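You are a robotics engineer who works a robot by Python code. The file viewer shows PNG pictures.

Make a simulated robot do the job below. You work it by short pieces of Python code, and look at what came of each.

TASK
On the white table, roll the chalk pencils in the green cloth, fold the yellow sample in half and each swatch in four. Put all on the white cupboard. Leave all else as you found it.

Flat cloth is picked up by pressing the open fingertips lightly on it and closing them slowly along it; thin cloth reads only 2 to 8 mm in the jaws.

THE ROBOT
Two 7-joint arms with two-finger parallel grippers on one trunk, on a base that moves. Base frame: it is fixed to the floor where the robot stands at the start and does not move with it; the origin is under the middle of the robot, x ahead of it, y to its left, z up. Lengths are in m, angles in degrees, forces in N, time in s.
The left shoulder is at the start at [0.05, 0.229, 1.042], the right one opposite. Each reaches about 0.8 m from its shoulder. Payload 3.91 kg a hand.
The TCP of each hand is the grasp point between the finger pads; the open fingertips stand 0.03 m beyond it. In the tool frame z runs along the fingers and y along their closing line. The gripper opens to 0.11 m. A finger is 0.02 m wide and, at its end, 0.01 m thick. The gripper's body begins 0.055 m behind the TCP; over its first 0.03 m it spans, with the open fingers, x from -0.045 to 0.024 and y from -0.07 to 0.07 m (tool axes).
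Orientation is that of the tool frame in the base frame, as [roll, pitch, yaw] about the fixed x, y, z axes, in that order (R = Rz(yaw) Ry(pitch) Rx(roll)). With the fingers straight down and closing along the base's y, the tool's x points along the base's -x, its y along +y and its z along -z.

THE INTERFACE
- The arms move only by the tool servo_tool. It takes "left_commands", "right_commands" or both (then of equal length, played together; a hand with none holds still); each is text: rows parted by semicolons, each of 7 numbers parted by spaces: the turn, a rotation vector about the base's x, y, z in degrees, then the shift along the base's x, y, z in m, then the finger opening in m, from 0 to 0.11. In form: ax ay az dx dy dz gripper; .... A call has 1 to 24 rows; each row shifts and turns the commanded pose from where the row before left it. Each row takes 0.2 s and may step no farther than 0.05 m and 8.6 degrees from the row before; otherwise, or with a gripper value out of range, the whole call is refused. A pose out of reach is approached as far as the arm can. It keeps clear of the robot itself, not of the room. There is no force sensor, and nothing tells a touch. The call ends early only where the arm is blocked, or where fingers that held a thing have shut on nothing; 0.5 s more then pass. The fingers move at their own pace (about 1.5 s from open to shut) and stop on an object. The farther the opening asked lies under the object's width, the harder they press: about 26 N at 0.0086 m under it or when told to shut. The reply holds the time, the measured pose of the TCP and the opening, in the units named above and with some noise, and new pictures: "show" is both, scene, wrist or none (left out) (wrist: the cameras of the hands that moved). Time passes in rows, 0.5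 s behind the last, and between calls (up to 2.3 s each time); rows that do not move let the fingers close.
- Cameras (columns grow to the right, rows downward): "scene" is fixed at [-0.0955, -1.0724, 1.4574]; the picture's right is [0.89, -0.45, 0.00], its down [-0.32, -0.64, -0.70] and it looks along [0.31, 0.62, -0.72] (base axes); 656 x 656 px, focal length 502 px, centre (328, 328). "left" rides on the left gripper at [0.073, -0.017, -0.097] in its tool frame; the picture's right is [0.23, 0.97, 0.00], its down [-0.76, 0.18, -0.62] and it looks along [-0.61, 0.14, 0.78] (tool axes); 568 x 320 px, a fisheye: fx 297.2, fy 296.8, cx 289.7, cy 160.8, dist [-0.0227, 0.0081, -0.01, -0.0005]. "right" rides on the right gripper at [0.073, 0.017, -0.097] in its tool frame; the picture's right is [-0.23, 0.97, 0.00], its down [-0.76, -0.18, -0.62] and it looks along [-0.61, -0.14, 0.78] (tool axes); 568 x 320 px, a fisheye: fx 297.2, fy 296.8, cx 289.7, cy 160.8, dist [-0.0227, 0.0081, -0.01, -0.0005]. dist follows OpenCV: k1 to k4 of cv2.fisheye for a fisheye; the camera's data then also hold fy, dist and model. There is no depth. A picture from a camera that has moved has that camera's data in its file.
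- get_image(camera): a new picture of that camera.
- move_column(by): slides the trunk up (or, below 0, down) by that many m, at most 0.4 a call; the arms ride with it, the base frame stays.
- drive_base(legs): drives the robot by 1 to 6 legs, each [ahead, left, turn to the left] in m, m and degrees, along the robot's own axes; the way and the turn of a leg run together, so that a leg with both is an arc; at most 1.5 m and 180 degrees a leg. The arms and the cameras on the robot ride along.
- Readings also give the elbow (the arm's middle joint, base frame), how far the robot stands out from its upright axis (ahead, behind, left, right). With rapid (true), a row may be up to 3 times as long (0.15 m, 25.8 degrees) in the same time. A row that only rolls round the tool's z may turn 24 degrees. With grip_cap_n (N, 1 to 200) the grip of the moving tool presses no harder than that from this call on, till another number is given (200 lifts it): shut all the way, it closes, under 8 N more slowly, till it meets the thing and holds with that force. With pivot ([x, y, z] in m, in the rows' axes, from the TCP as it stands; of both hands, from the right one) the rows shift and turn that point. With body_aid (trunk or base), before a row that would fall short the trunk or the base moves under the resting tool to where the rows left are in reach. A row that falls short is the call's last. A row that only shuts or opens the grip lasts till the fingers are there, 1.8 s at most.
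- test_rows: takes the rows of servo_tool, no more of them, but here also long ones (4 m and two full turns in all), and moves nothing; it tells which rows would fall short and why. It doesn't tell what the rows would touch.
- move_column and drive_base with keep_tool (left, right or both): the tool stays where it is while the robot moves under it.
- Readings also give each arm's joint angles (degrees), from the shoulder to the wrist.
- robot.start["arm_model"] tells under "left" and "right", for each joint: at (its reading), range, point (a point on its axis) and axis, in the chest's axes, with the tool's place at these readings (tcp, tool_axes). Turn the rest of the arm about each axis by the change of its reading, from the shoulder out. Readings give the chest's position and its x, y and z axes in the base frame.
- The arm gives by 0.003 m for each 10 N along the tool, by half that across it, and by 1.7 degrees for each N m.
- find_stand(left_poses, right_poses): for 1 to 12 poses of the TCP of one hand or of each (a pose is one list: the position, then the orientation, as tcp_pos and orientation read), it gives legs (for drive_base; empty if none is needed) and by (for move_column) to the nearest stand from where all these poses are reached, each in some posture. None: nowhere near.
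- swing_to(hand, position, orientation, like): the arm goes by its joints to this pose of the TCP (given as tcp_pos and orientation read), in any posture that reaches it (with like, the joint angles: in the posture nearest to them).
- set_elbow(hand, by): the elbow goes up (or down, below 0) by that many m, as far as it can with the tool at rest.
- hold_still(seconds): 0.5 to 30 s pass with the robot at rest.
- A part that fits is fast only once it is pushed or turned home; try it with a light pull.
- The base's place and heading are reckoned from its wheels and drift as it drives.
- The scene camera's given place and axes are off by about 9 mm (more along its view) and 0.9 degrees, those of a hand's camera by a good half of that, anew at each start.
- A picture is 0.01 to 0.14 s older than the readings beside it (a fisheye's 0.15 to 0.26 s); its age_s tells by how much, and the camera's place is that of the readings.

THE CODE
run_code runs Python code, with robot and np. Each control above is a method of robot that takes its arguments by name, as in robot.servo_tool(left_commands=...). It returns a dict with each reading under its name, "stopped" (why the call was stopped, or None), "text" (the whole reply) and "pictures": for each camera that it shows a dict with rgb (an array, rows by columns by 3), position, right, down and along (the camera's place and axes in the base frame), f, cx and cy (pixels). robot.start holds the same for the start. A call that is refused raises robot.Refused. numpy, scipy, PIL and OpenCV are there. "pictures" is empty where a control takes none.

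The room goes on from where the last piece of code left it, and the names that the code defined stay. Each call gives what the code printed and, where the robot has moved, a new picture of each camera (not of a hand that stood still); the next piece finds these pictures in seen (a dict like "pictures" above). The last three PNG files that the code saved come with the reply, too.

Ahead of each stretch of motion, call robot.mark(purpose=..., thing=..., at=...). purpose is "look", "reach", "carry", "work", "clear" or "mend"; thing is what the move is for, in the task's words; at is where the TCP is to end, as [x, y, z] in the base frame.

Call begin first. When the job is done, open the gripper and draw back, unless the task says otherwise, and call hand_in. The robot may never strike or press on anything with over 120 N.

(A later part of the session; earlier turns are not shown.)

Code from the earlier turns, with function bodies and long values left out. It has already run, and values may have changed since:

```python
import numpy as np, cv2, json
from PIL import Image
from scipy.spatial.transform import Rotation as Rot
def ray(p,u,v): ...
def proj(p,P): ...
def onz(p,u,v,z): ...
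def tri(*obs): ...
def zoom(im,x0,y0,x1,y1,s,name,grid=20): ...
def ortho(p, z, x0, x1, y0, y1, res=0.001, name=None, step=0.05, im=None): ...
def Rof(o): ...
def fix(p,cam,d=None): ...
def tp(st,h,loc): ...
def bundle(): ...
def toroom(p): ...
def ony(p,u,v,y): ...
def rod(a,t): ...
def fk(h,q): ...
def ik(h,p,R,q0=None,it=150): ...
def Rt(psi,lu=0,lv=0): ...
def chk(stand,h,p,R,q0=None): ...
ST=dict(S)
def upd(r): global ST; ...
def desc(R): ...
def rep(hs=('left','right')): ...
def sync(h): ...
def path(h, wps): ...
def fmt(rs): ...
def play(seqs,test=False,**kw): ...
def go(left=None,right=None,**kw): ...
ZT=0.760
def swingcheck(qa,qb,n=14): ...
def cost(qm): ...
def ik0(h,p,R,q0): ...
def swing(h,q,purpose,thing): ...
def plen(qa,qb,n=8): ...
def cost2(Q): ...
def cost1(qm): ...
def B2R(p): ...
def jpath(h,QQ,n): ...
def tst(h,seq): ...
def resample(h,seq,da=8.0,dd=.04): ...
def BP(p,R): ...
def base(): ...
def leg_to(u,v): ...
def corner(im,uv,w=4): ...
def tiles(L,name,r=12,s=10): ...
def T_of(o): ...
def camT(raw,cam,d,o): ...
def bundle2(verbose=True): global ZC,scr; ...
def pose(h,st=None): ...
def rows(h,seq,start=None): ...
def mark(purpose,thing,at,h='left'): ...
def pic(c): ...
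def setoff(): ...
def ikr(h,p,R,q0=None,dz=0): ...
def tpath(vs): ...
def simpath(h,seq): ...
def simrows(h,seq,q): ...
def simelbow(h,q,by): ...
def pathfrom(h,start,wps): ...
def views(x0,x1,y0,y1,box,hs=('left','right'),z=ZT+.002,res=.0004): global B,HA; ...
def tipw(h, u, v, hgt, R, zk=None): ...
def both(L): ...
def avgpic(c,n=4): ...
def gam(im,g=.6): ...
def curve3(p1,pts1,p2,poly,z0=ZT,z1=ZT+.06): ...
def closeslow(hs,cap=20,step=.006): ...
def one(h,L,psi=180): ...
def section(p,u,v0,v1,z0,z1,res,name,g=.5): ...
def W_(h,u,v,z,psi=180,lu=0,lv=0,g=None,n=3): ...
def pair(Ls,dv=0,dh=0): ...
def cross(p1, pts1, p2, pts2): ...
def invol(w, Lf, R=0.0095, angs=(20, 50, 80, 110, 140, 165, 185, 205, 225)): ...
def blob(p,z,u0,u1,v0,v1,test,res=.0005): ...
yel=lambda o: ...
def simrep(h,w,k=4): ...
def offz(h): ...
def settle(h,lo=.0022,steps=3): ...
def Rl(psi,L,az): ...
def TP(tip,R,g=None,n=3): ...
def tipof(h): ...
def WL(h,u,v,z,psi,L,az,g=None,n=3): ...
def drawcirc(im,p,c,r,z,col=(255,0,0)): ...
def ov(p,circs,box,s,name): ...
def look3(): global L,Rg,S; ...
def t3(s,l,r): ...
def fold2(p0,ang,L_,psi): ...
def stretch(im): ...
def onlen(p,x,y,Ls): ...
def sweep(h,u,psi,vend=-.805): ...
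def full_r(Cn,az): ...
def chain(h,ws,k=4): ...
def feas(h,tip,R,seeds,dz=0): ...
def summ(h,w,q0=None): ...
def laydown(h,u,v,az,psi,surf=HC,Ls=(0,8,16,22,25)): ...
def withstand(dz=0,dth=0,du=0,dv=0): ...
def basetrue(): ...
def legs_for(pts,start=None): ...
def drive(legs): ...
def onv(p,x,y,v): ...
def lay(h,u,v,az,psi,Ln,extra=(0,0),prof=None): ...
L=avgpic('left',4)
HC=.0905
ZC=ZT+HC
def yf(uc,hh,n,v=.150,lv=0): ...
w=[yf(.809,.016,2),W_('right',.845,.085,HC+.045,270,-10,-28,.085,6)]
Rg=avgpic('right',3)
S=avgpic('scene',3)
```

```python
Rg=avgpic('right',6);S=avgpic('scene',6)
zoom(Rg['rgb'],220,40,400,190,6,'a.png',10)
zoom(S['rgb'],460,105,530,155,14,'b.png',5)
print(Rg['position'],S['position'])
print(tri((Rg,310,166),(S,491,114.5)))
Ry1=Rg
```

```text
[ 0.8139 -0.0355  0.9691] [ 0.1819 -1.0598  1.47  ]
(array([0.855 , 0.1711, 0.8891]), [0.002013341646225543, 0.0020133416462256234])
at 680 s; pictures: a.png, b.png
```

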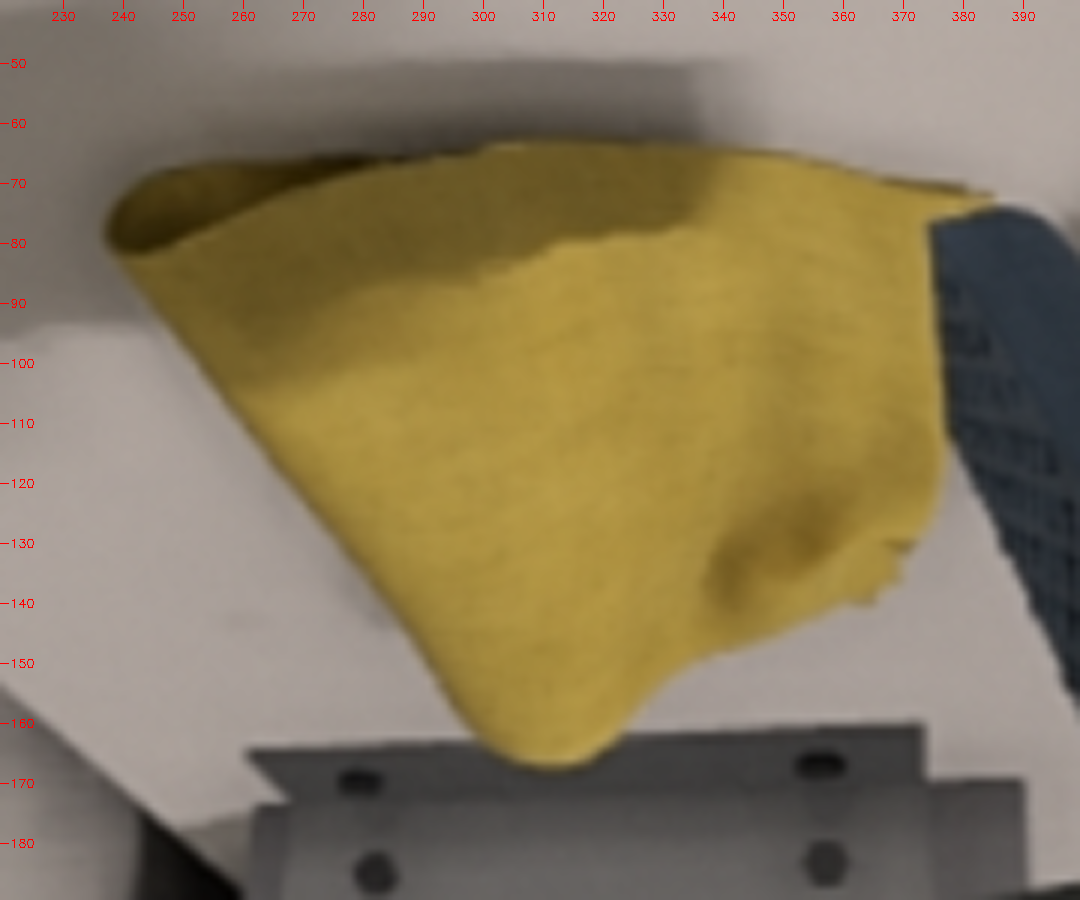

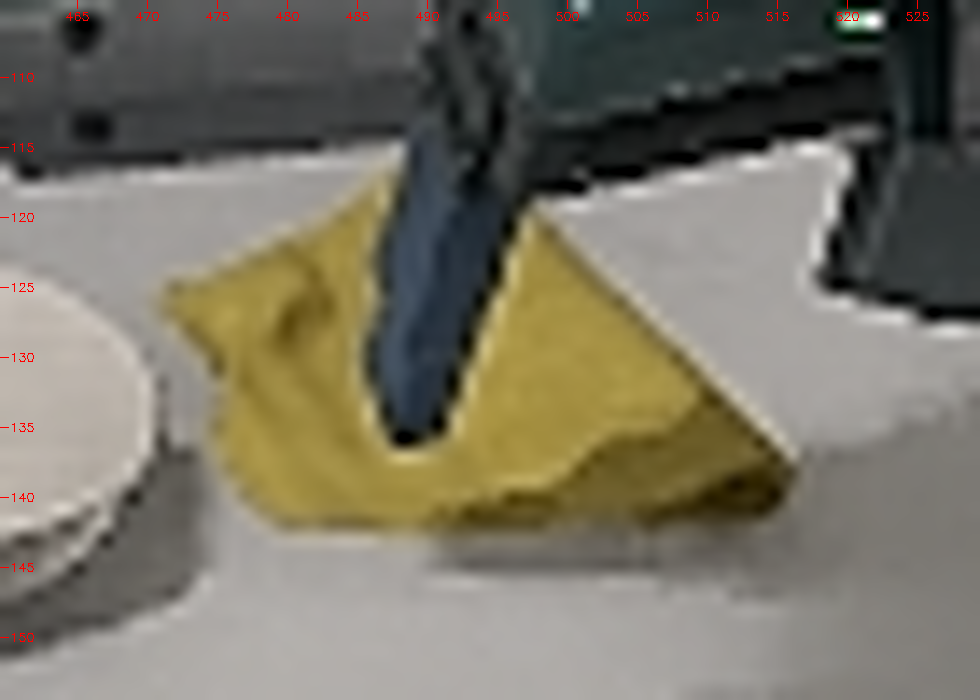

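```python
w=[yf(.822,.03,5,v=.175,lv=-4),yf(.820,.008,2,v=.187),yf(.820,.001,2,v=.187)]
summ('right',w+[yf(.797,.001,5,v=.190)])
mark('mend','yellow sample',yf(.797,.001,1,v=.19)[0],'right')
go(right=w)
rep(('right',));print(offz('right'))
Rg=avgpic('right',2)
Image.fromarray(cv2.resize(Rg['rgb'],None,fx=2,fy=2,interpolation=cv2.INTER_CUBIC)).save('c.png')
ortho(Rg,ZC+.004,.76,.98,.05,.27,.0004,'a.png',.02)
```

```text
err 0.0 margins [ 80.  26.  48.  42.  65.  45. 107.] elbow zmin 1.1 last [ 89.   7. -99.  55.  81. -70. -39.] [ 0.56 -0.01  1.12]
right [0.8591 0.1859 0.8948] [-90.3 -18.1   0.3] w 0.0787 q [88.0, 2.0, -98.4, 42.1, 82.5, -69.5, -47.0] elbow [0.57 0.   1.11] off cmd [ 2.8 -1.1  0.8]
0.0007953504936226707
at 682 s; pictures: scene, right, c.png, a.png
```

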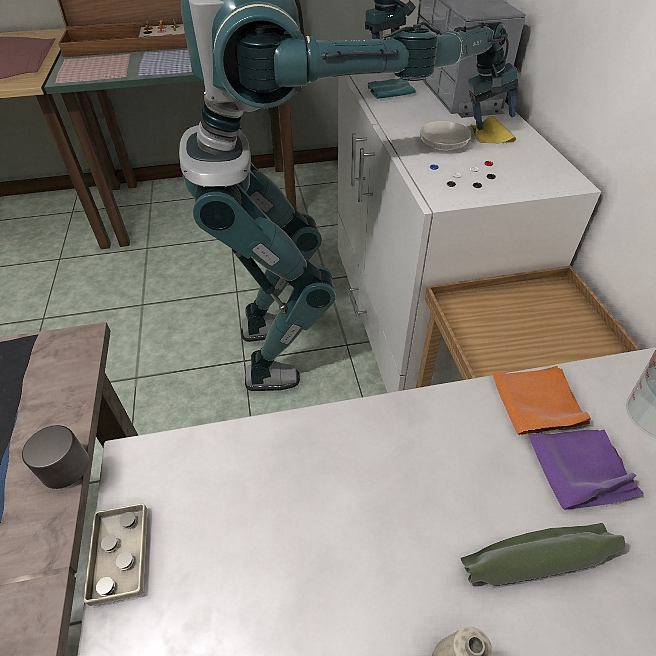

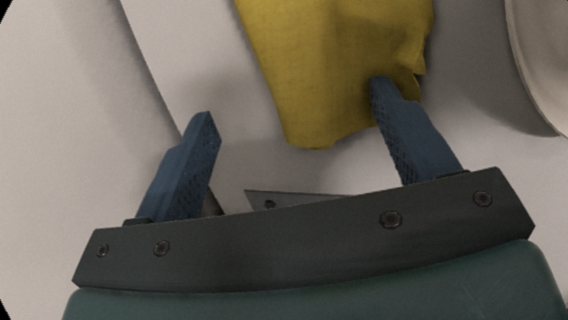

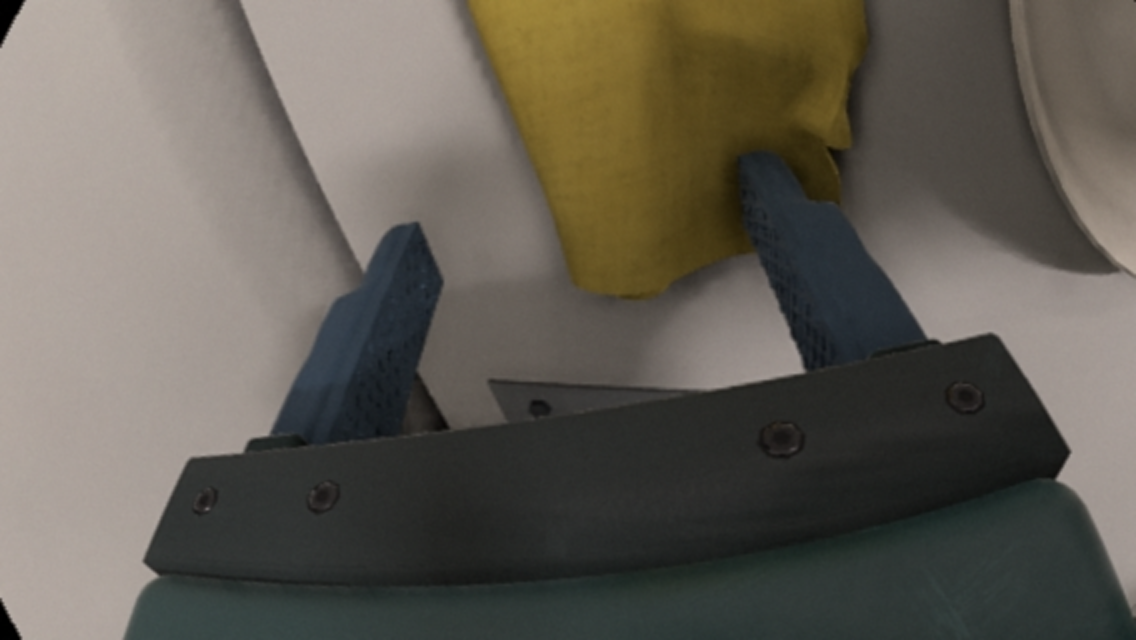

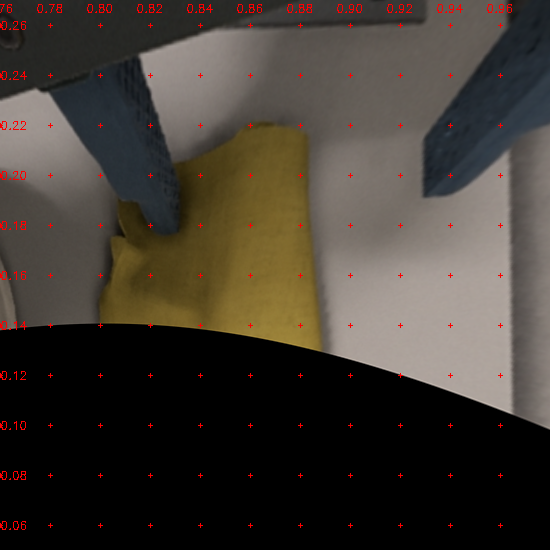

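```python
go(right=[yf(.797,.001,5,v=.196)])
rep(('right',));print(offz('right'))
Rg=avgpic('right',2);S=avgpic('scene',4)
Image.fromarray(cv2.resize(Rg['rgb'],None,fx=2,fy=2,interpolation=cv2.INTER_CUBIC)).save('c.png')
ortho(Rg,ZC+.004,.76,.98,.05,.27,.0004,'a.png',.02)
zoom(S['rgb'],460,105,530,155,14,'b.png',5)
```

```text
right [0.8356 0.1956 0.8947] [-90.3 -18.    0.3] w 0.0787 q [89.3, 5.2, -100.7, 52.4, 82.0, -69.3, -39.5] elbow [ 0.57 -0.02  1.12] off cmd [ 2.3 -0.4  0.7]
0.0006953504936226818
at 683 s; pictures: scene, right, c.png, a.png, b.png
```

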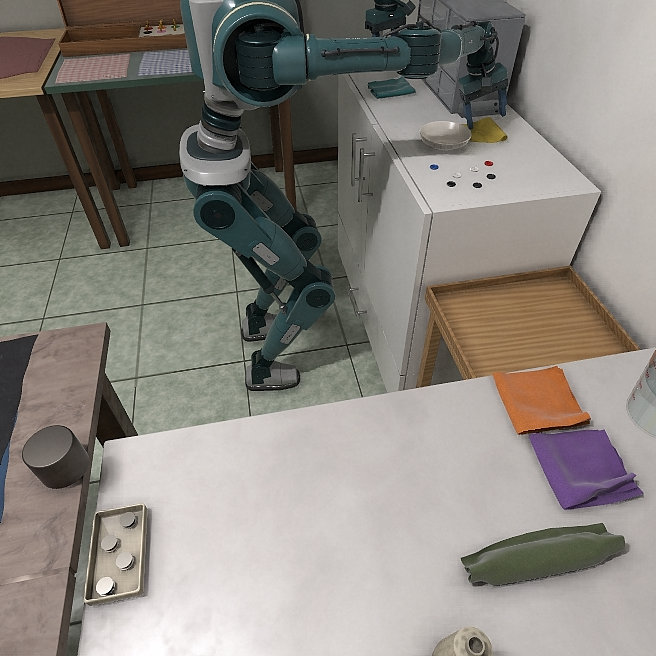

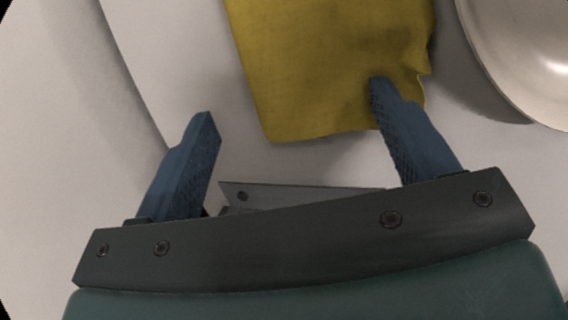

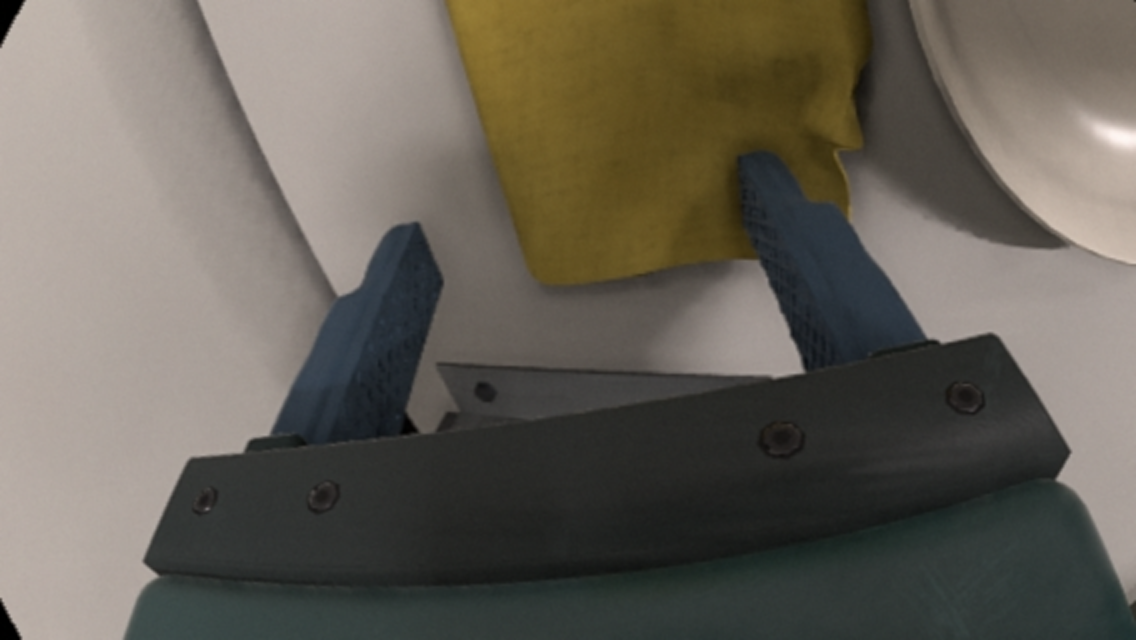

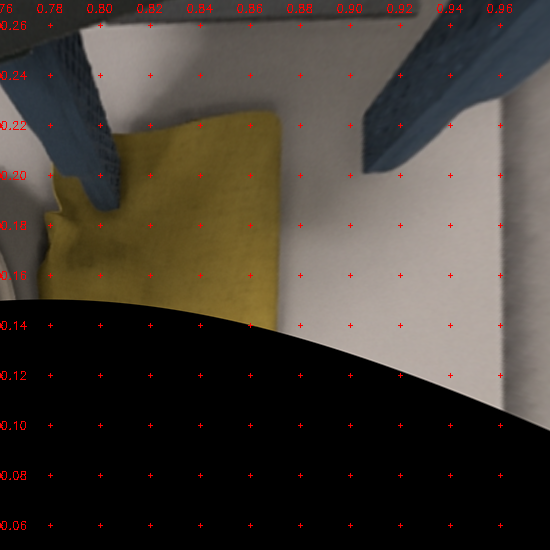

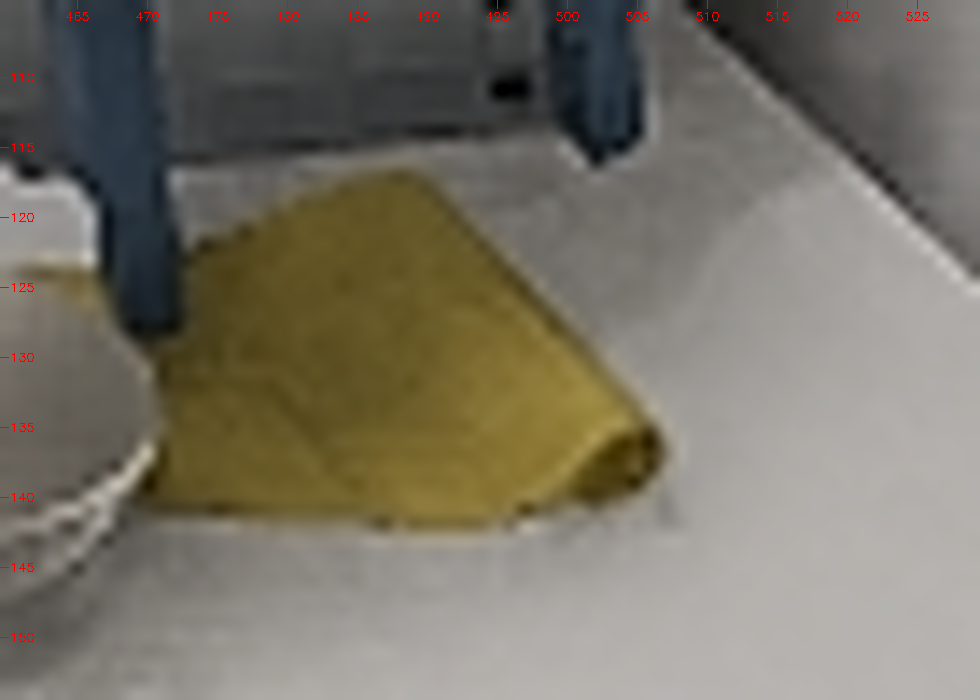

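```python
w=[yf(.798,.018,2,v=.196),W_('right',.825,.10,HC+.075,270,-10,-18,.07,6)]
summ('right',w)
mark('clear','yellow sample',w[-1][0],'right')
go(right=w)
rep(('right',))
Rg=avgpic('right',4);S=avgpic('scene',4)
Image.fromarray(cv2.resize(Rg['rgb'],None,fx=2,fy=2,interpolation=cv2.INTER_CUBIC)).save('c.png')
zoom(S['rgb'],440,90,560,180,9,'b.png',10)
ortho(Rg,ZC+.004,.72,.96,.05,.27,.0004,'a.png',.02)
```

```text
err 0.0 margins [ 79.  29.  47.  52.  65.  43. 116.] elbow zmin 1.12 last [ 90.  28. -89.  63.  99. -72. -56.] [ 0.53 -0.12  1.13]
right [0.8226 0.0899 0.9512] [-90.1 -10.4 -18.2] w 0.0699 q [89.4, 27.6, -88.3, 62.4, 98.3, -72.6, -56.8] elbow [ 0.54 -0.13  1.12] off cmd [ 2.7 -0.9 -0.9]
at 685 s; pictures: scene, right, c.png, b.png, a.png
```

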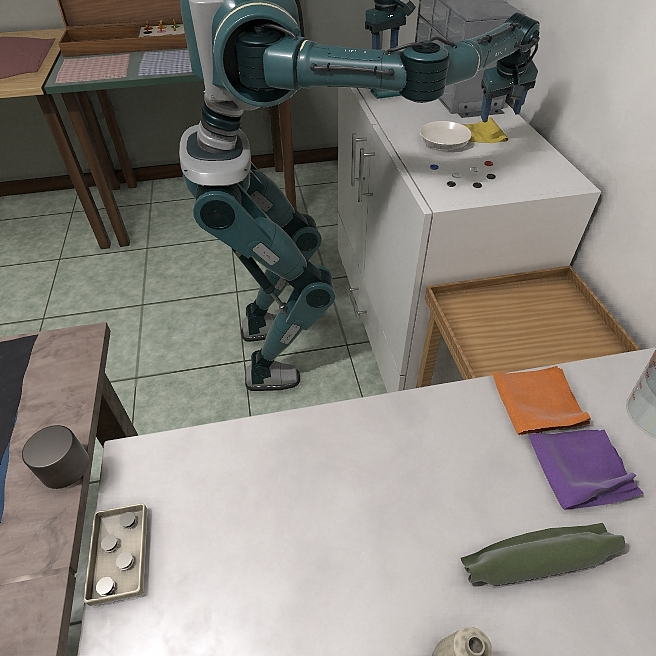

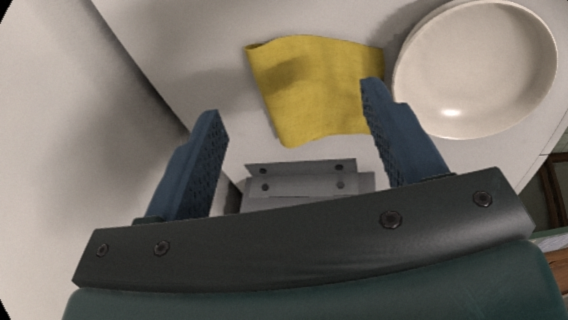

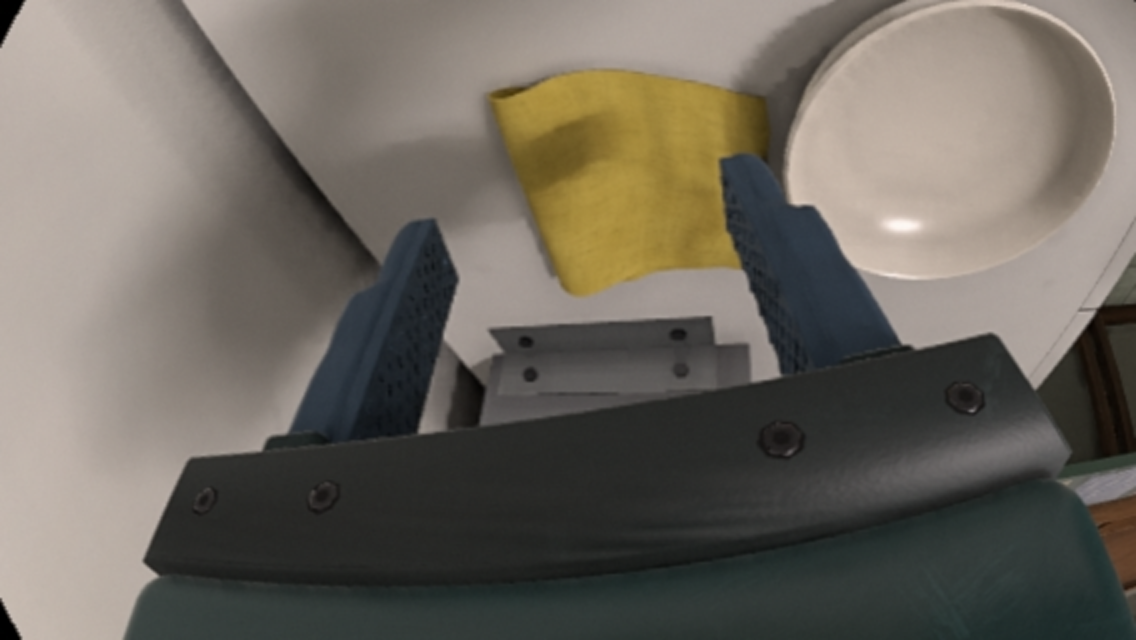

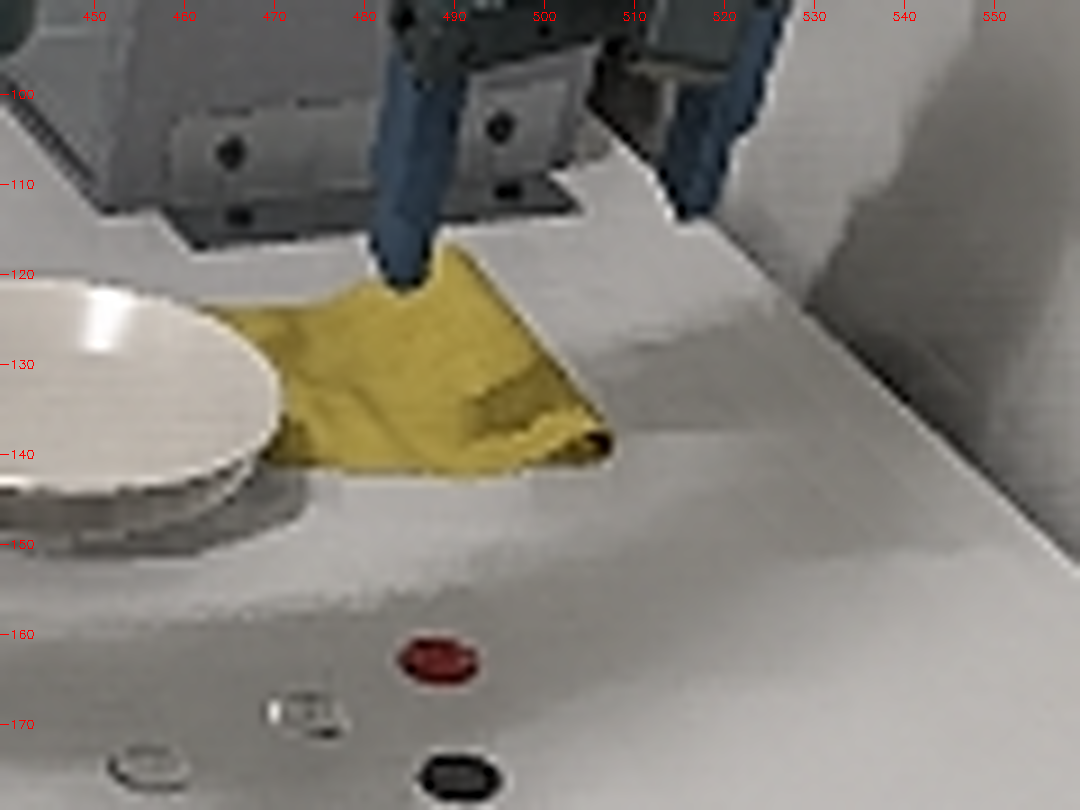

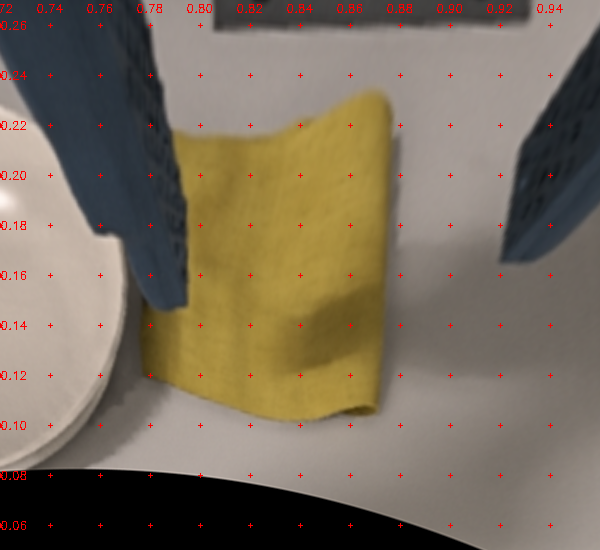

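```python
def asif(w,stand,dz=0):
    # waypoints meant for a future stand -> same body-relative poses at the present stand
    u,v,h=basetrue();U,V,H=stand;Z=Rot.from_euler('z',h-H,degrees=True).as_matrix()
    return [(Z@(p-np.array([U,V,dz]))+np.array([u,v,0]),Z@R,g,n) for p,R,g,n in w]
T2=(.27,-.34,-60)
wl=[W_('left',.60,-.56,.21,270,0,0,.043,10),W_('left',.655,-.63,.10,270,0,0,.043,5),W_('left',.662,-.635,0,270,2,0,.043,5),W_('left',.64,-.60,.12,270,0,0,0,5),W_('left',.66,-.45,.23,280,0,0,0,5)]
wr=[W_('right',.36,-.68,.21,180,0,0,.043,14),W_('right',.60,-.71,.10,180,0,0,.043,8),W_('right',.63,-.722,0,180,0,2,.043,5),W_('right',.60,-.69,.12,180,0,0,0,5),W_('right',.40,-.66,.23,190,0,0,0,6)]
for st in [T2,(.27,-.34,-55),(.271,-.343,-72.5)]:
  for dz in (0,-.08):
    print(st,dz)
    summ('left',asif(wl,st,dz));summ('right',asif(wr,st,dz))
simrep('left',asif(wl,T2),5);simrep('right',asif(wr,T2),5)
print(basetrue(),ST['stands out'])
```

```text
(0.27, -0.34, -60) 0
  err 0.0 margins [ 52.  65.  36.   7.  69.  16. 129.] elbow zmin 1.1 last [118.  79. -99. 137. -73.  99.  39.] [0.32 0.76 1.16]
  err 0.0 margins [ 65.   3.  42.  19.  59.  24. 119.] elbow zmin 1.06 last [105.  26. -89. 117. 105. -91.  22.] [ 0.53 -0.11  1.2 ]
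(0.27, -0.34, -60) -0.08
  err 0.0 margins [ 42.  68.  39.  15.  76.   7. 132.] elbow zmin 1.14 last [128.  74. -93. 129. -60. 108.  40.] [0.33 0.75 1.19]
  err 0.0 margins [ 56.   7.  43.  25.  48.  18. 119.] elbow zmin 1.11 last [113.  25. -83. 111. 116. -97.  19.] [ 0.51 -0.11  1.24]
(0.27, -0.34, -55) 0
  err 0.0 margins [ 53.  58.  37.  11.  71.  19. 132.] elbow zmin 1.1 last [ 117.   71. -100.  133.  -73.   96.   38.] [0.36 0.75 1.18]
  err 0.0 margins [ 65.  13.  42.  16.  58.  24. 120.] elbow zmin 1.06 last [105.  32. -89. 122. 106. -91.  25.] [ 0.51 -0.14  1.2 ]
(0.27, -0.34, -55) -0.08
  err 0.0 margins [ 44.  60.  39.  18.  77.  10. 135.] elbow zmin 1.14 last [126.  67. -94. 126. -61. 105.  37.] [0.36 0.74 1.21]
  err 0.0 margins [ 56.  16.  44.  21.  47.  17. 120.] elbow zmin 1.12 last [114.  31. -83. 115. 117. -98.  23.] [ 0.5  -0.14  1.24]
(0.271, -0.343, -72.5) 0
  err 0.009 margins [ 49.  46.  32.   0.  65.   5. 124.] elbow zmin 1.1 last [121. 101. -94. 144. -70. 110.  40.] [0.21 0.77 1.1 ]
  err 0.2234 margins [ 66.   0.  49.  26.  61.  13. 118.] elbow zmin 1.03 last [  92.   10.  -77.  107.   96. -102.   16.] [ 0.56 -0.03  1.14]
(0.271, -0.343, -72.5) -0.08
  err 0.0298 margins [ 39.  55.  36.   7.  72.   0. 125.] elbow zmin 1.13 last [128.  92. -84. 137. -55. 115.  47.] [0.25 0.77 1.13]
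  err 0.1818 margins [ 58.   0.  52.  27.  51.  11. 118.] elbow zmin 1.08 last [ 105.    9.  -75.  101.  108. -104.   13.] [ 0.55 -0.03  1.21]
left [ 105.   62. -103.  110.  -85.   87.  -19.] 0.0 [0.41 0.72 1.16]
left [ 108.   57. -101.  121.  -80.   89.   18.] 0.0 [0.43 0.71 1.18]
left [ 110.   51. -100.  124.  -77.   87.   41.] 0.0 [0.45 0.69 1.19]
left [  95.   45. -108.  105.  -90.   74.   30.] 0.0 [0.48 0.67 1.14]
left [  87.   43. -111.  100.  -95.   67.   28.] 0.0 [0.49 0.66 1.11]
left [ 103.   53. -105.  120.  -85.   82.   37.] 0.0 [0.44 0.7  1.17]
left [118.  79. -99. 137. -73.  99.  39.] 0.0 [0.32 0.76 1.16]
right [ 90.  28. -89.  65.  98. -73. -53.] 0.0 [ 0.53 -0.12  1.13]
right [ 96.  38. -93.  95.  94. -79. -20.] 0.0 [ 0.5  -0.17  1.15]
right [102.  40. -92. 122.  99. -86.  15.] 0.0 [ 0.49 -0.18  1.18]
right [103.  27. -93. 117. 101. -87.  29.] 0.0 [ 0.53 -0.12  1.19]
right [ 92.  -4. -99.  68.  95. -82.  12.] 0.0 [0.56 0.05 1.13]
right [  79.  -19. -105.   38.   90.  -75.   -1.] 0.0 [0.53 0.12 1.06]
right [  89.  -10. -100.   59.   94.  -81.    9.] 0.0 [0.55 0.08 1.12]
right [102.  18. -91. 108. 102. -89.  23.] 0.0 [ 0.54 -0.07  1.19]
right [105.  26. -89. 117. 105. -91.  22.] 0.0 [ 0.53 -0.11  1.2 ]
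(np.float64(0.1946132566229867), np.float64(0.2361384424132897), np.float64(-0.23904967467561844)) [0.67, 0.3, 0.56, 0.42]
at 685 s; pictures: none, as the robot has not moved
```

```python
T2=(.255,-.335,-52)
wl=asif([W_('left',.635,-.57,.205,270,0,0,.043,11)],T2)
wr=asif([W_('right',.42,-.72,.205,180,0,0,.043,11)],T2)
print(wl[0][0],wr[0][0])
summ('left',wl);summ('right',wr)
wl2=wl+asif([W_('left',.655,-.63,.10,270,0,0,.043,5),W_('left',.662,-.635,0,270,2,0,.043,5),W_('left',.64,-.60,.12,270,0,0,0,5),W_('left',.68,-.45,.23,280,0,0,0,5)],T2)
wr2=wr+asif([W_('right',.60,-.71,.10,180,0,0,.043,8),W_('right',.63,-.722,0,180,0,2,.043,5),W_('right',.60,-.69,.12,180,0,0,0,5),W_('right',.42,-.69,.23,190,0,0,0,6)],T2)
summ('left',wl2);summ('right',wr2)
legs=legs_for([(.13,0.0,-52),T2]);print(legs)
```

```text
[0.6144 0.3892 0.9972] [0.5991 0.1274 0.9935]
  err 0.0 margins [ 62.  66.  44.  32.  79.  27. 144.] elbow zmin 1.16 last [ 108.   43. -100.  111.  -77.   87.   28.] [0.48 0.66 1.2 ]
  err 0.0 margins [ 67.  51.  53.  32.  63.  26. 121.] elbow zmin 1.13 last [103.  35. -94. 112. 101. -89.  24.] [ 0.51 -0.16  1.18]
  err 0.0 margins [ 55.  53.  38.  19.  73.  20. 141.] elbow zmin 1.1 last [ 115.   68. -100.  125.  -75.   95.   29.] [0.37 0.74 1.18]
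  err 0.0 margins [ 66.  14.  43.  30.  60.  23. 121.] elbow zmin 1.06 last [104.  33. -90. 114. 104. -92.  19.] [ 0.51 -0.15  1.19]
[[0.047544363792348096, -0.2488452687813212, -51.76095032532438], [0.34094128687395914, -0.1077452500332553, 0.0]]
at 685 s; pictures: none, as the robot has not moved
```

```python
mark('reach','orange swatch and purple swatch',[.635,-.57,.995],'left')
go(left=wl,right=wr)
r=drive(legs_for([(.13,0.0,-52),T2]))
rep()
look3()
Image.fromarray(np.vstack([cv2.resize(x['rgb'],None,fx=2,fy=2,interpolation=cv2.INTER_CUBIC) for x in (L,Rg)])).save('c.png')
a=ortho(L,ZT+.004,.50,.86,-.88,-.52,.0006,'a.png',.02)
b=ortho(Rg,ZT+.004,.36,.86,-.94,-.52,.0006,'b.png',.02)
```

```text
None (np.float64(0.25140552099062563), np.float64(-0.34355124070000864), np.float64(-51.83904967467562)) [0.51, 0.3, 0.49, 0.45]
left [ 0.6348 -0.5755  1.0006] [-89.9  -0.5  -0.2] w 0.0437 q [107.2, 43.0, -98.4, 110.5, -77.4, 89.3, 28.7] elbow [ 0.77 -0.31  1.19] off cmd [1.6 0.4 3.2]
right [ 0.4201 -0.7247  0.9929] [180.    0.2   0.2] w 0.0429 q [103.3, 34.8, -94.5, 110.9, 101.2, -89.3, 23.5] elbow [ 0.15 -0.84  1.18] off cmd [ 1.7 -2.8 -0.6]
at 693 s; pictures: scene, right, left, c.png, a.png, b.png
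```

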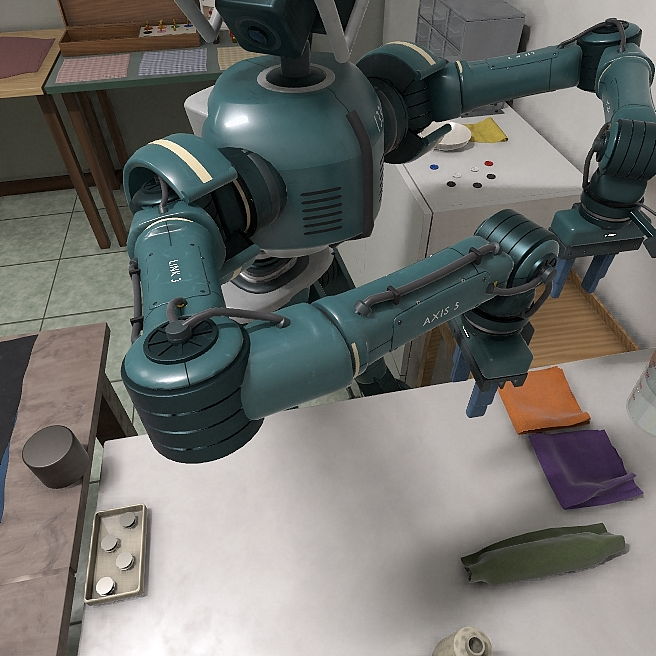

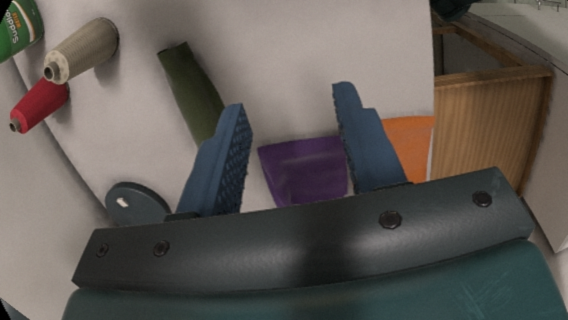

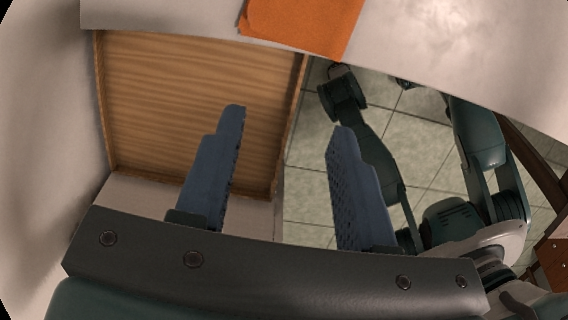

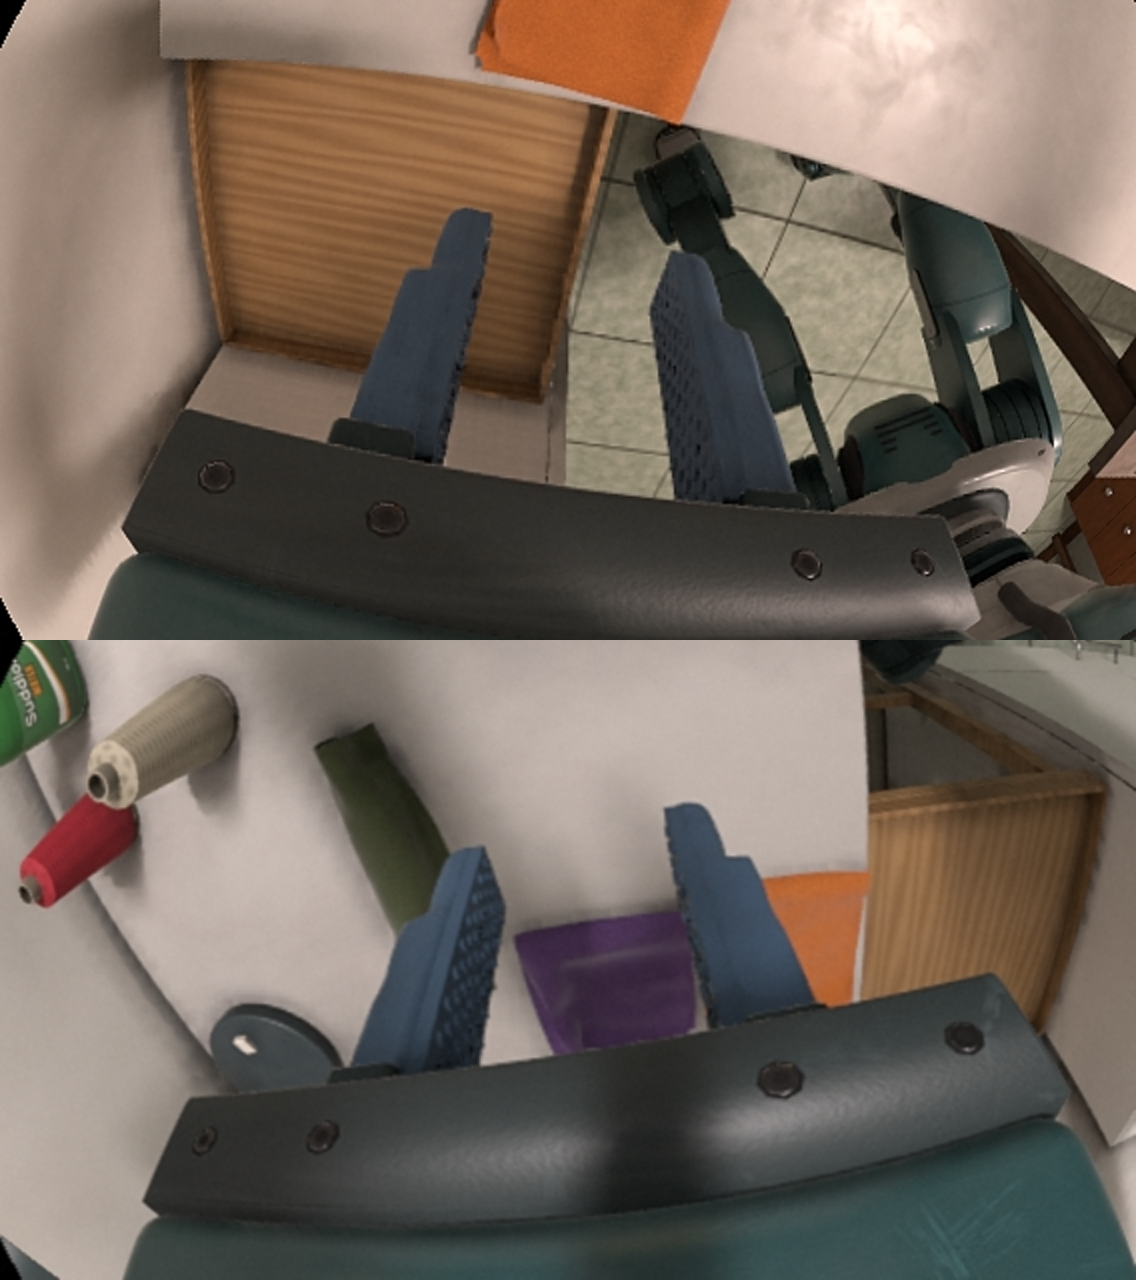

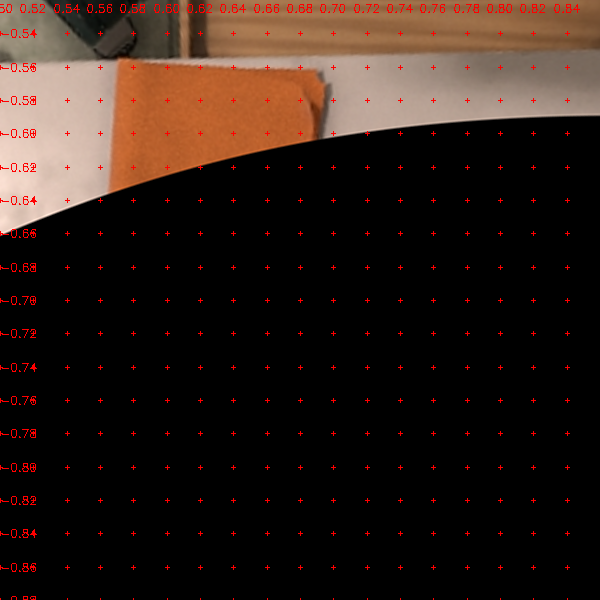

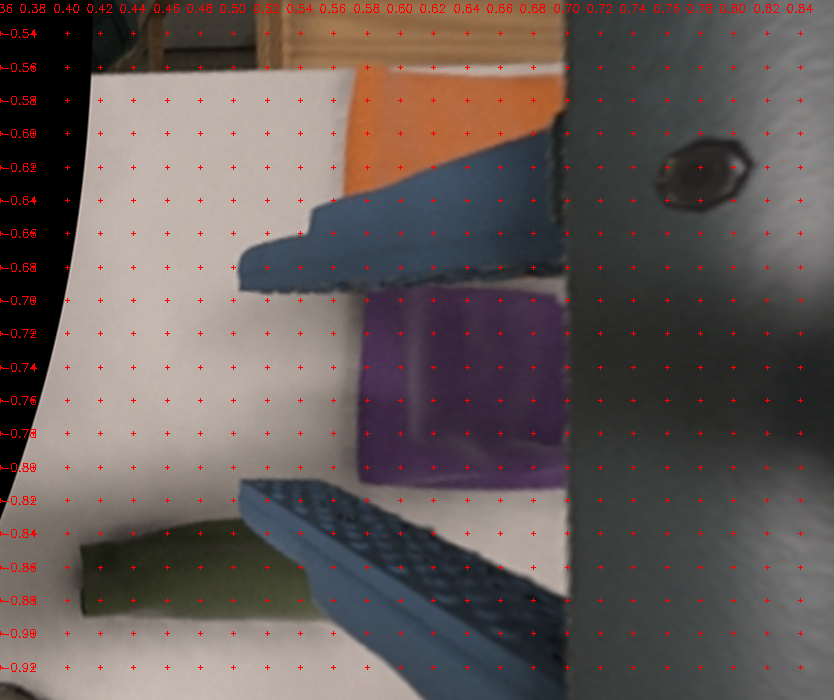

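```python
w=[W_('left',.660,-.632,.085,268,0,0,.043,6)]
summ('left',w)
mark('reach','orange swatch',[.67,-.625,.79],'left')
go(left=w)
rep(('left',))
look3()
Image.fromarray(np.vstack([cv2.resize(x['rgb'],None,fx=2,fy=2,interpolation=cv2.INTER_CUBIC) for x in (L,Rg)])).save('c.png')
a=ortho(L,ZT+.004,.54,.80,-.74,-.53,.0003,'a.png',.02)
zoom(S['rgb'],470,260,656,460,5,'b.png',10)
```

```text
err 0.0 margins [ 64.  58.  42.  34.  76.  27. 144.] elbow zmin 1.13 last [  93.   35. -105.   95.  -88.   77.   20.] [ 0.75 -0.35  1.13]
left [ 0.6617 -0.631   0.88  ] [-91.6  -0.7  -0.3] w 0.0437 q [93.1, 34.8, -103.9, 95.6, -89.2, 78.2, 20.9] elbow [ 0.76 -0.36  1.13] off cmd [1.7 1.  2.8]
at 695 s; pictures: scene, left, c.png, a.png, b.png
```

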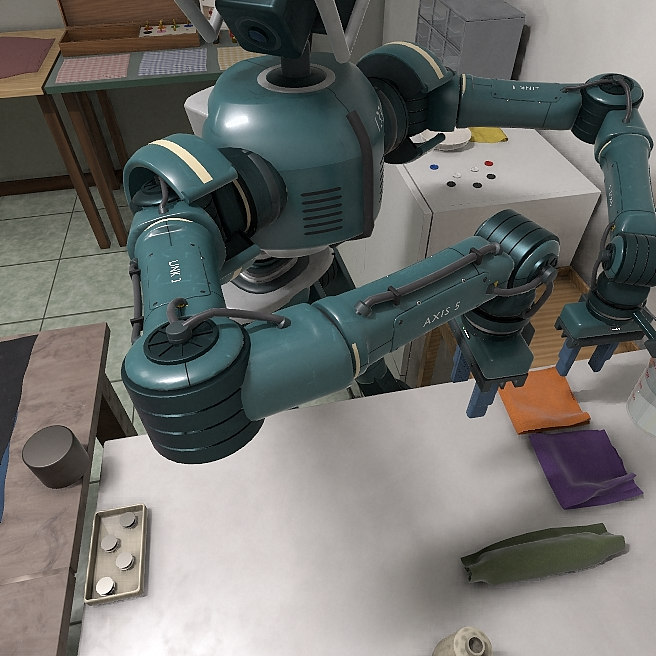

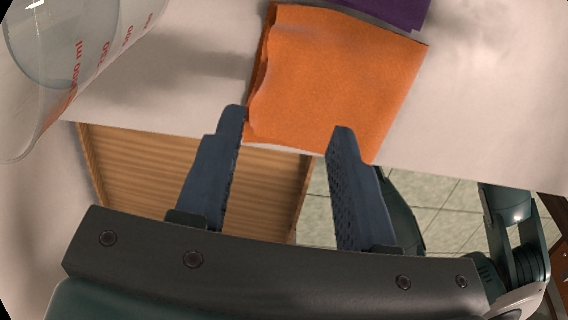

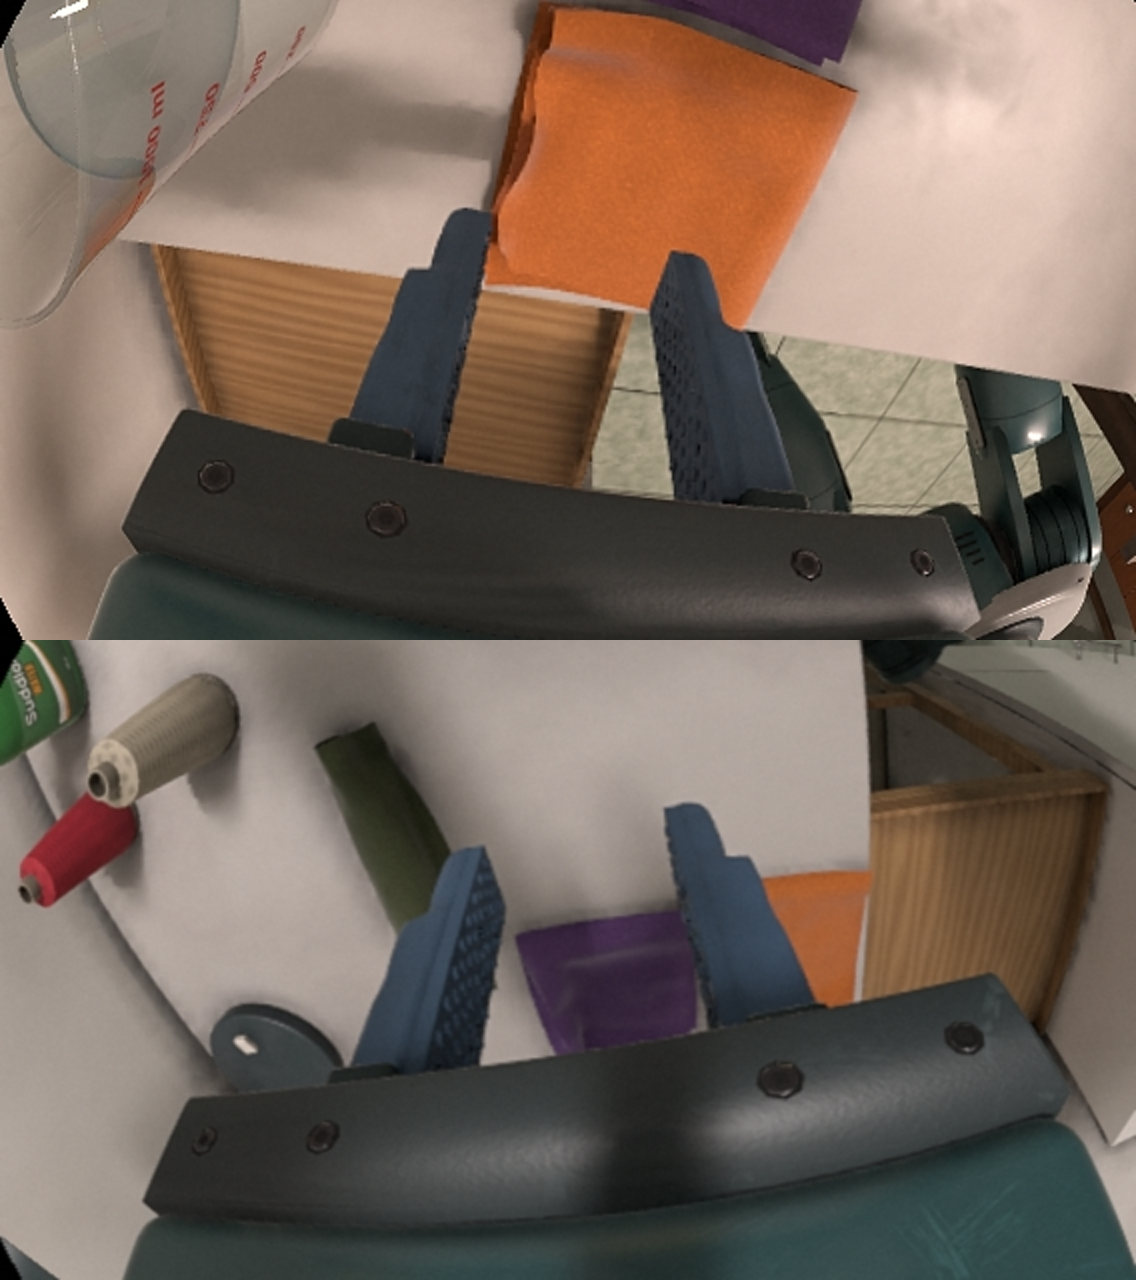

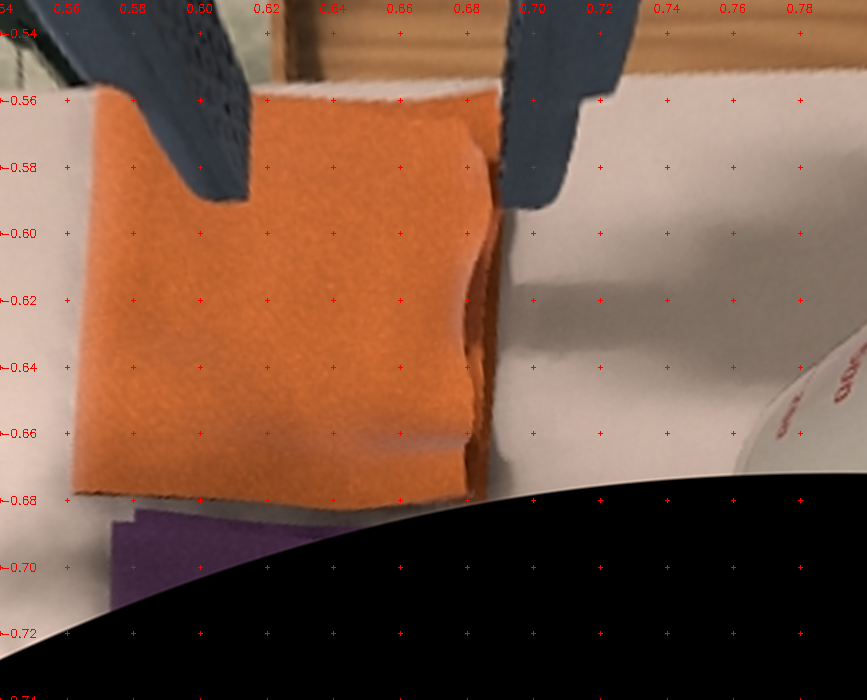

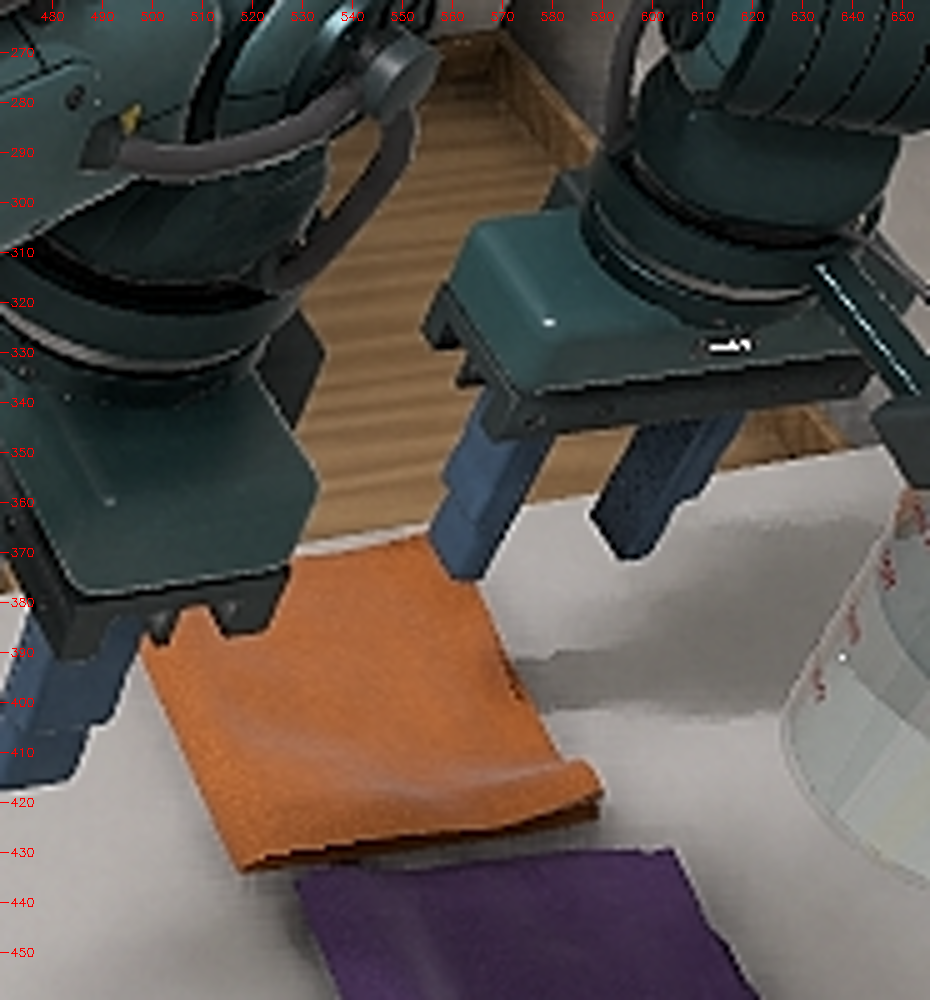

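```python
L=avgpic('left',5)
zoom(L['rgb'],0,0,190,180,5,'a.png',10)
ortho(L,.90,.66,.86,-.76,-.58,.0003,'b.png',.02)
```

```text
at 695 s; pictures: a.png, b.png
```

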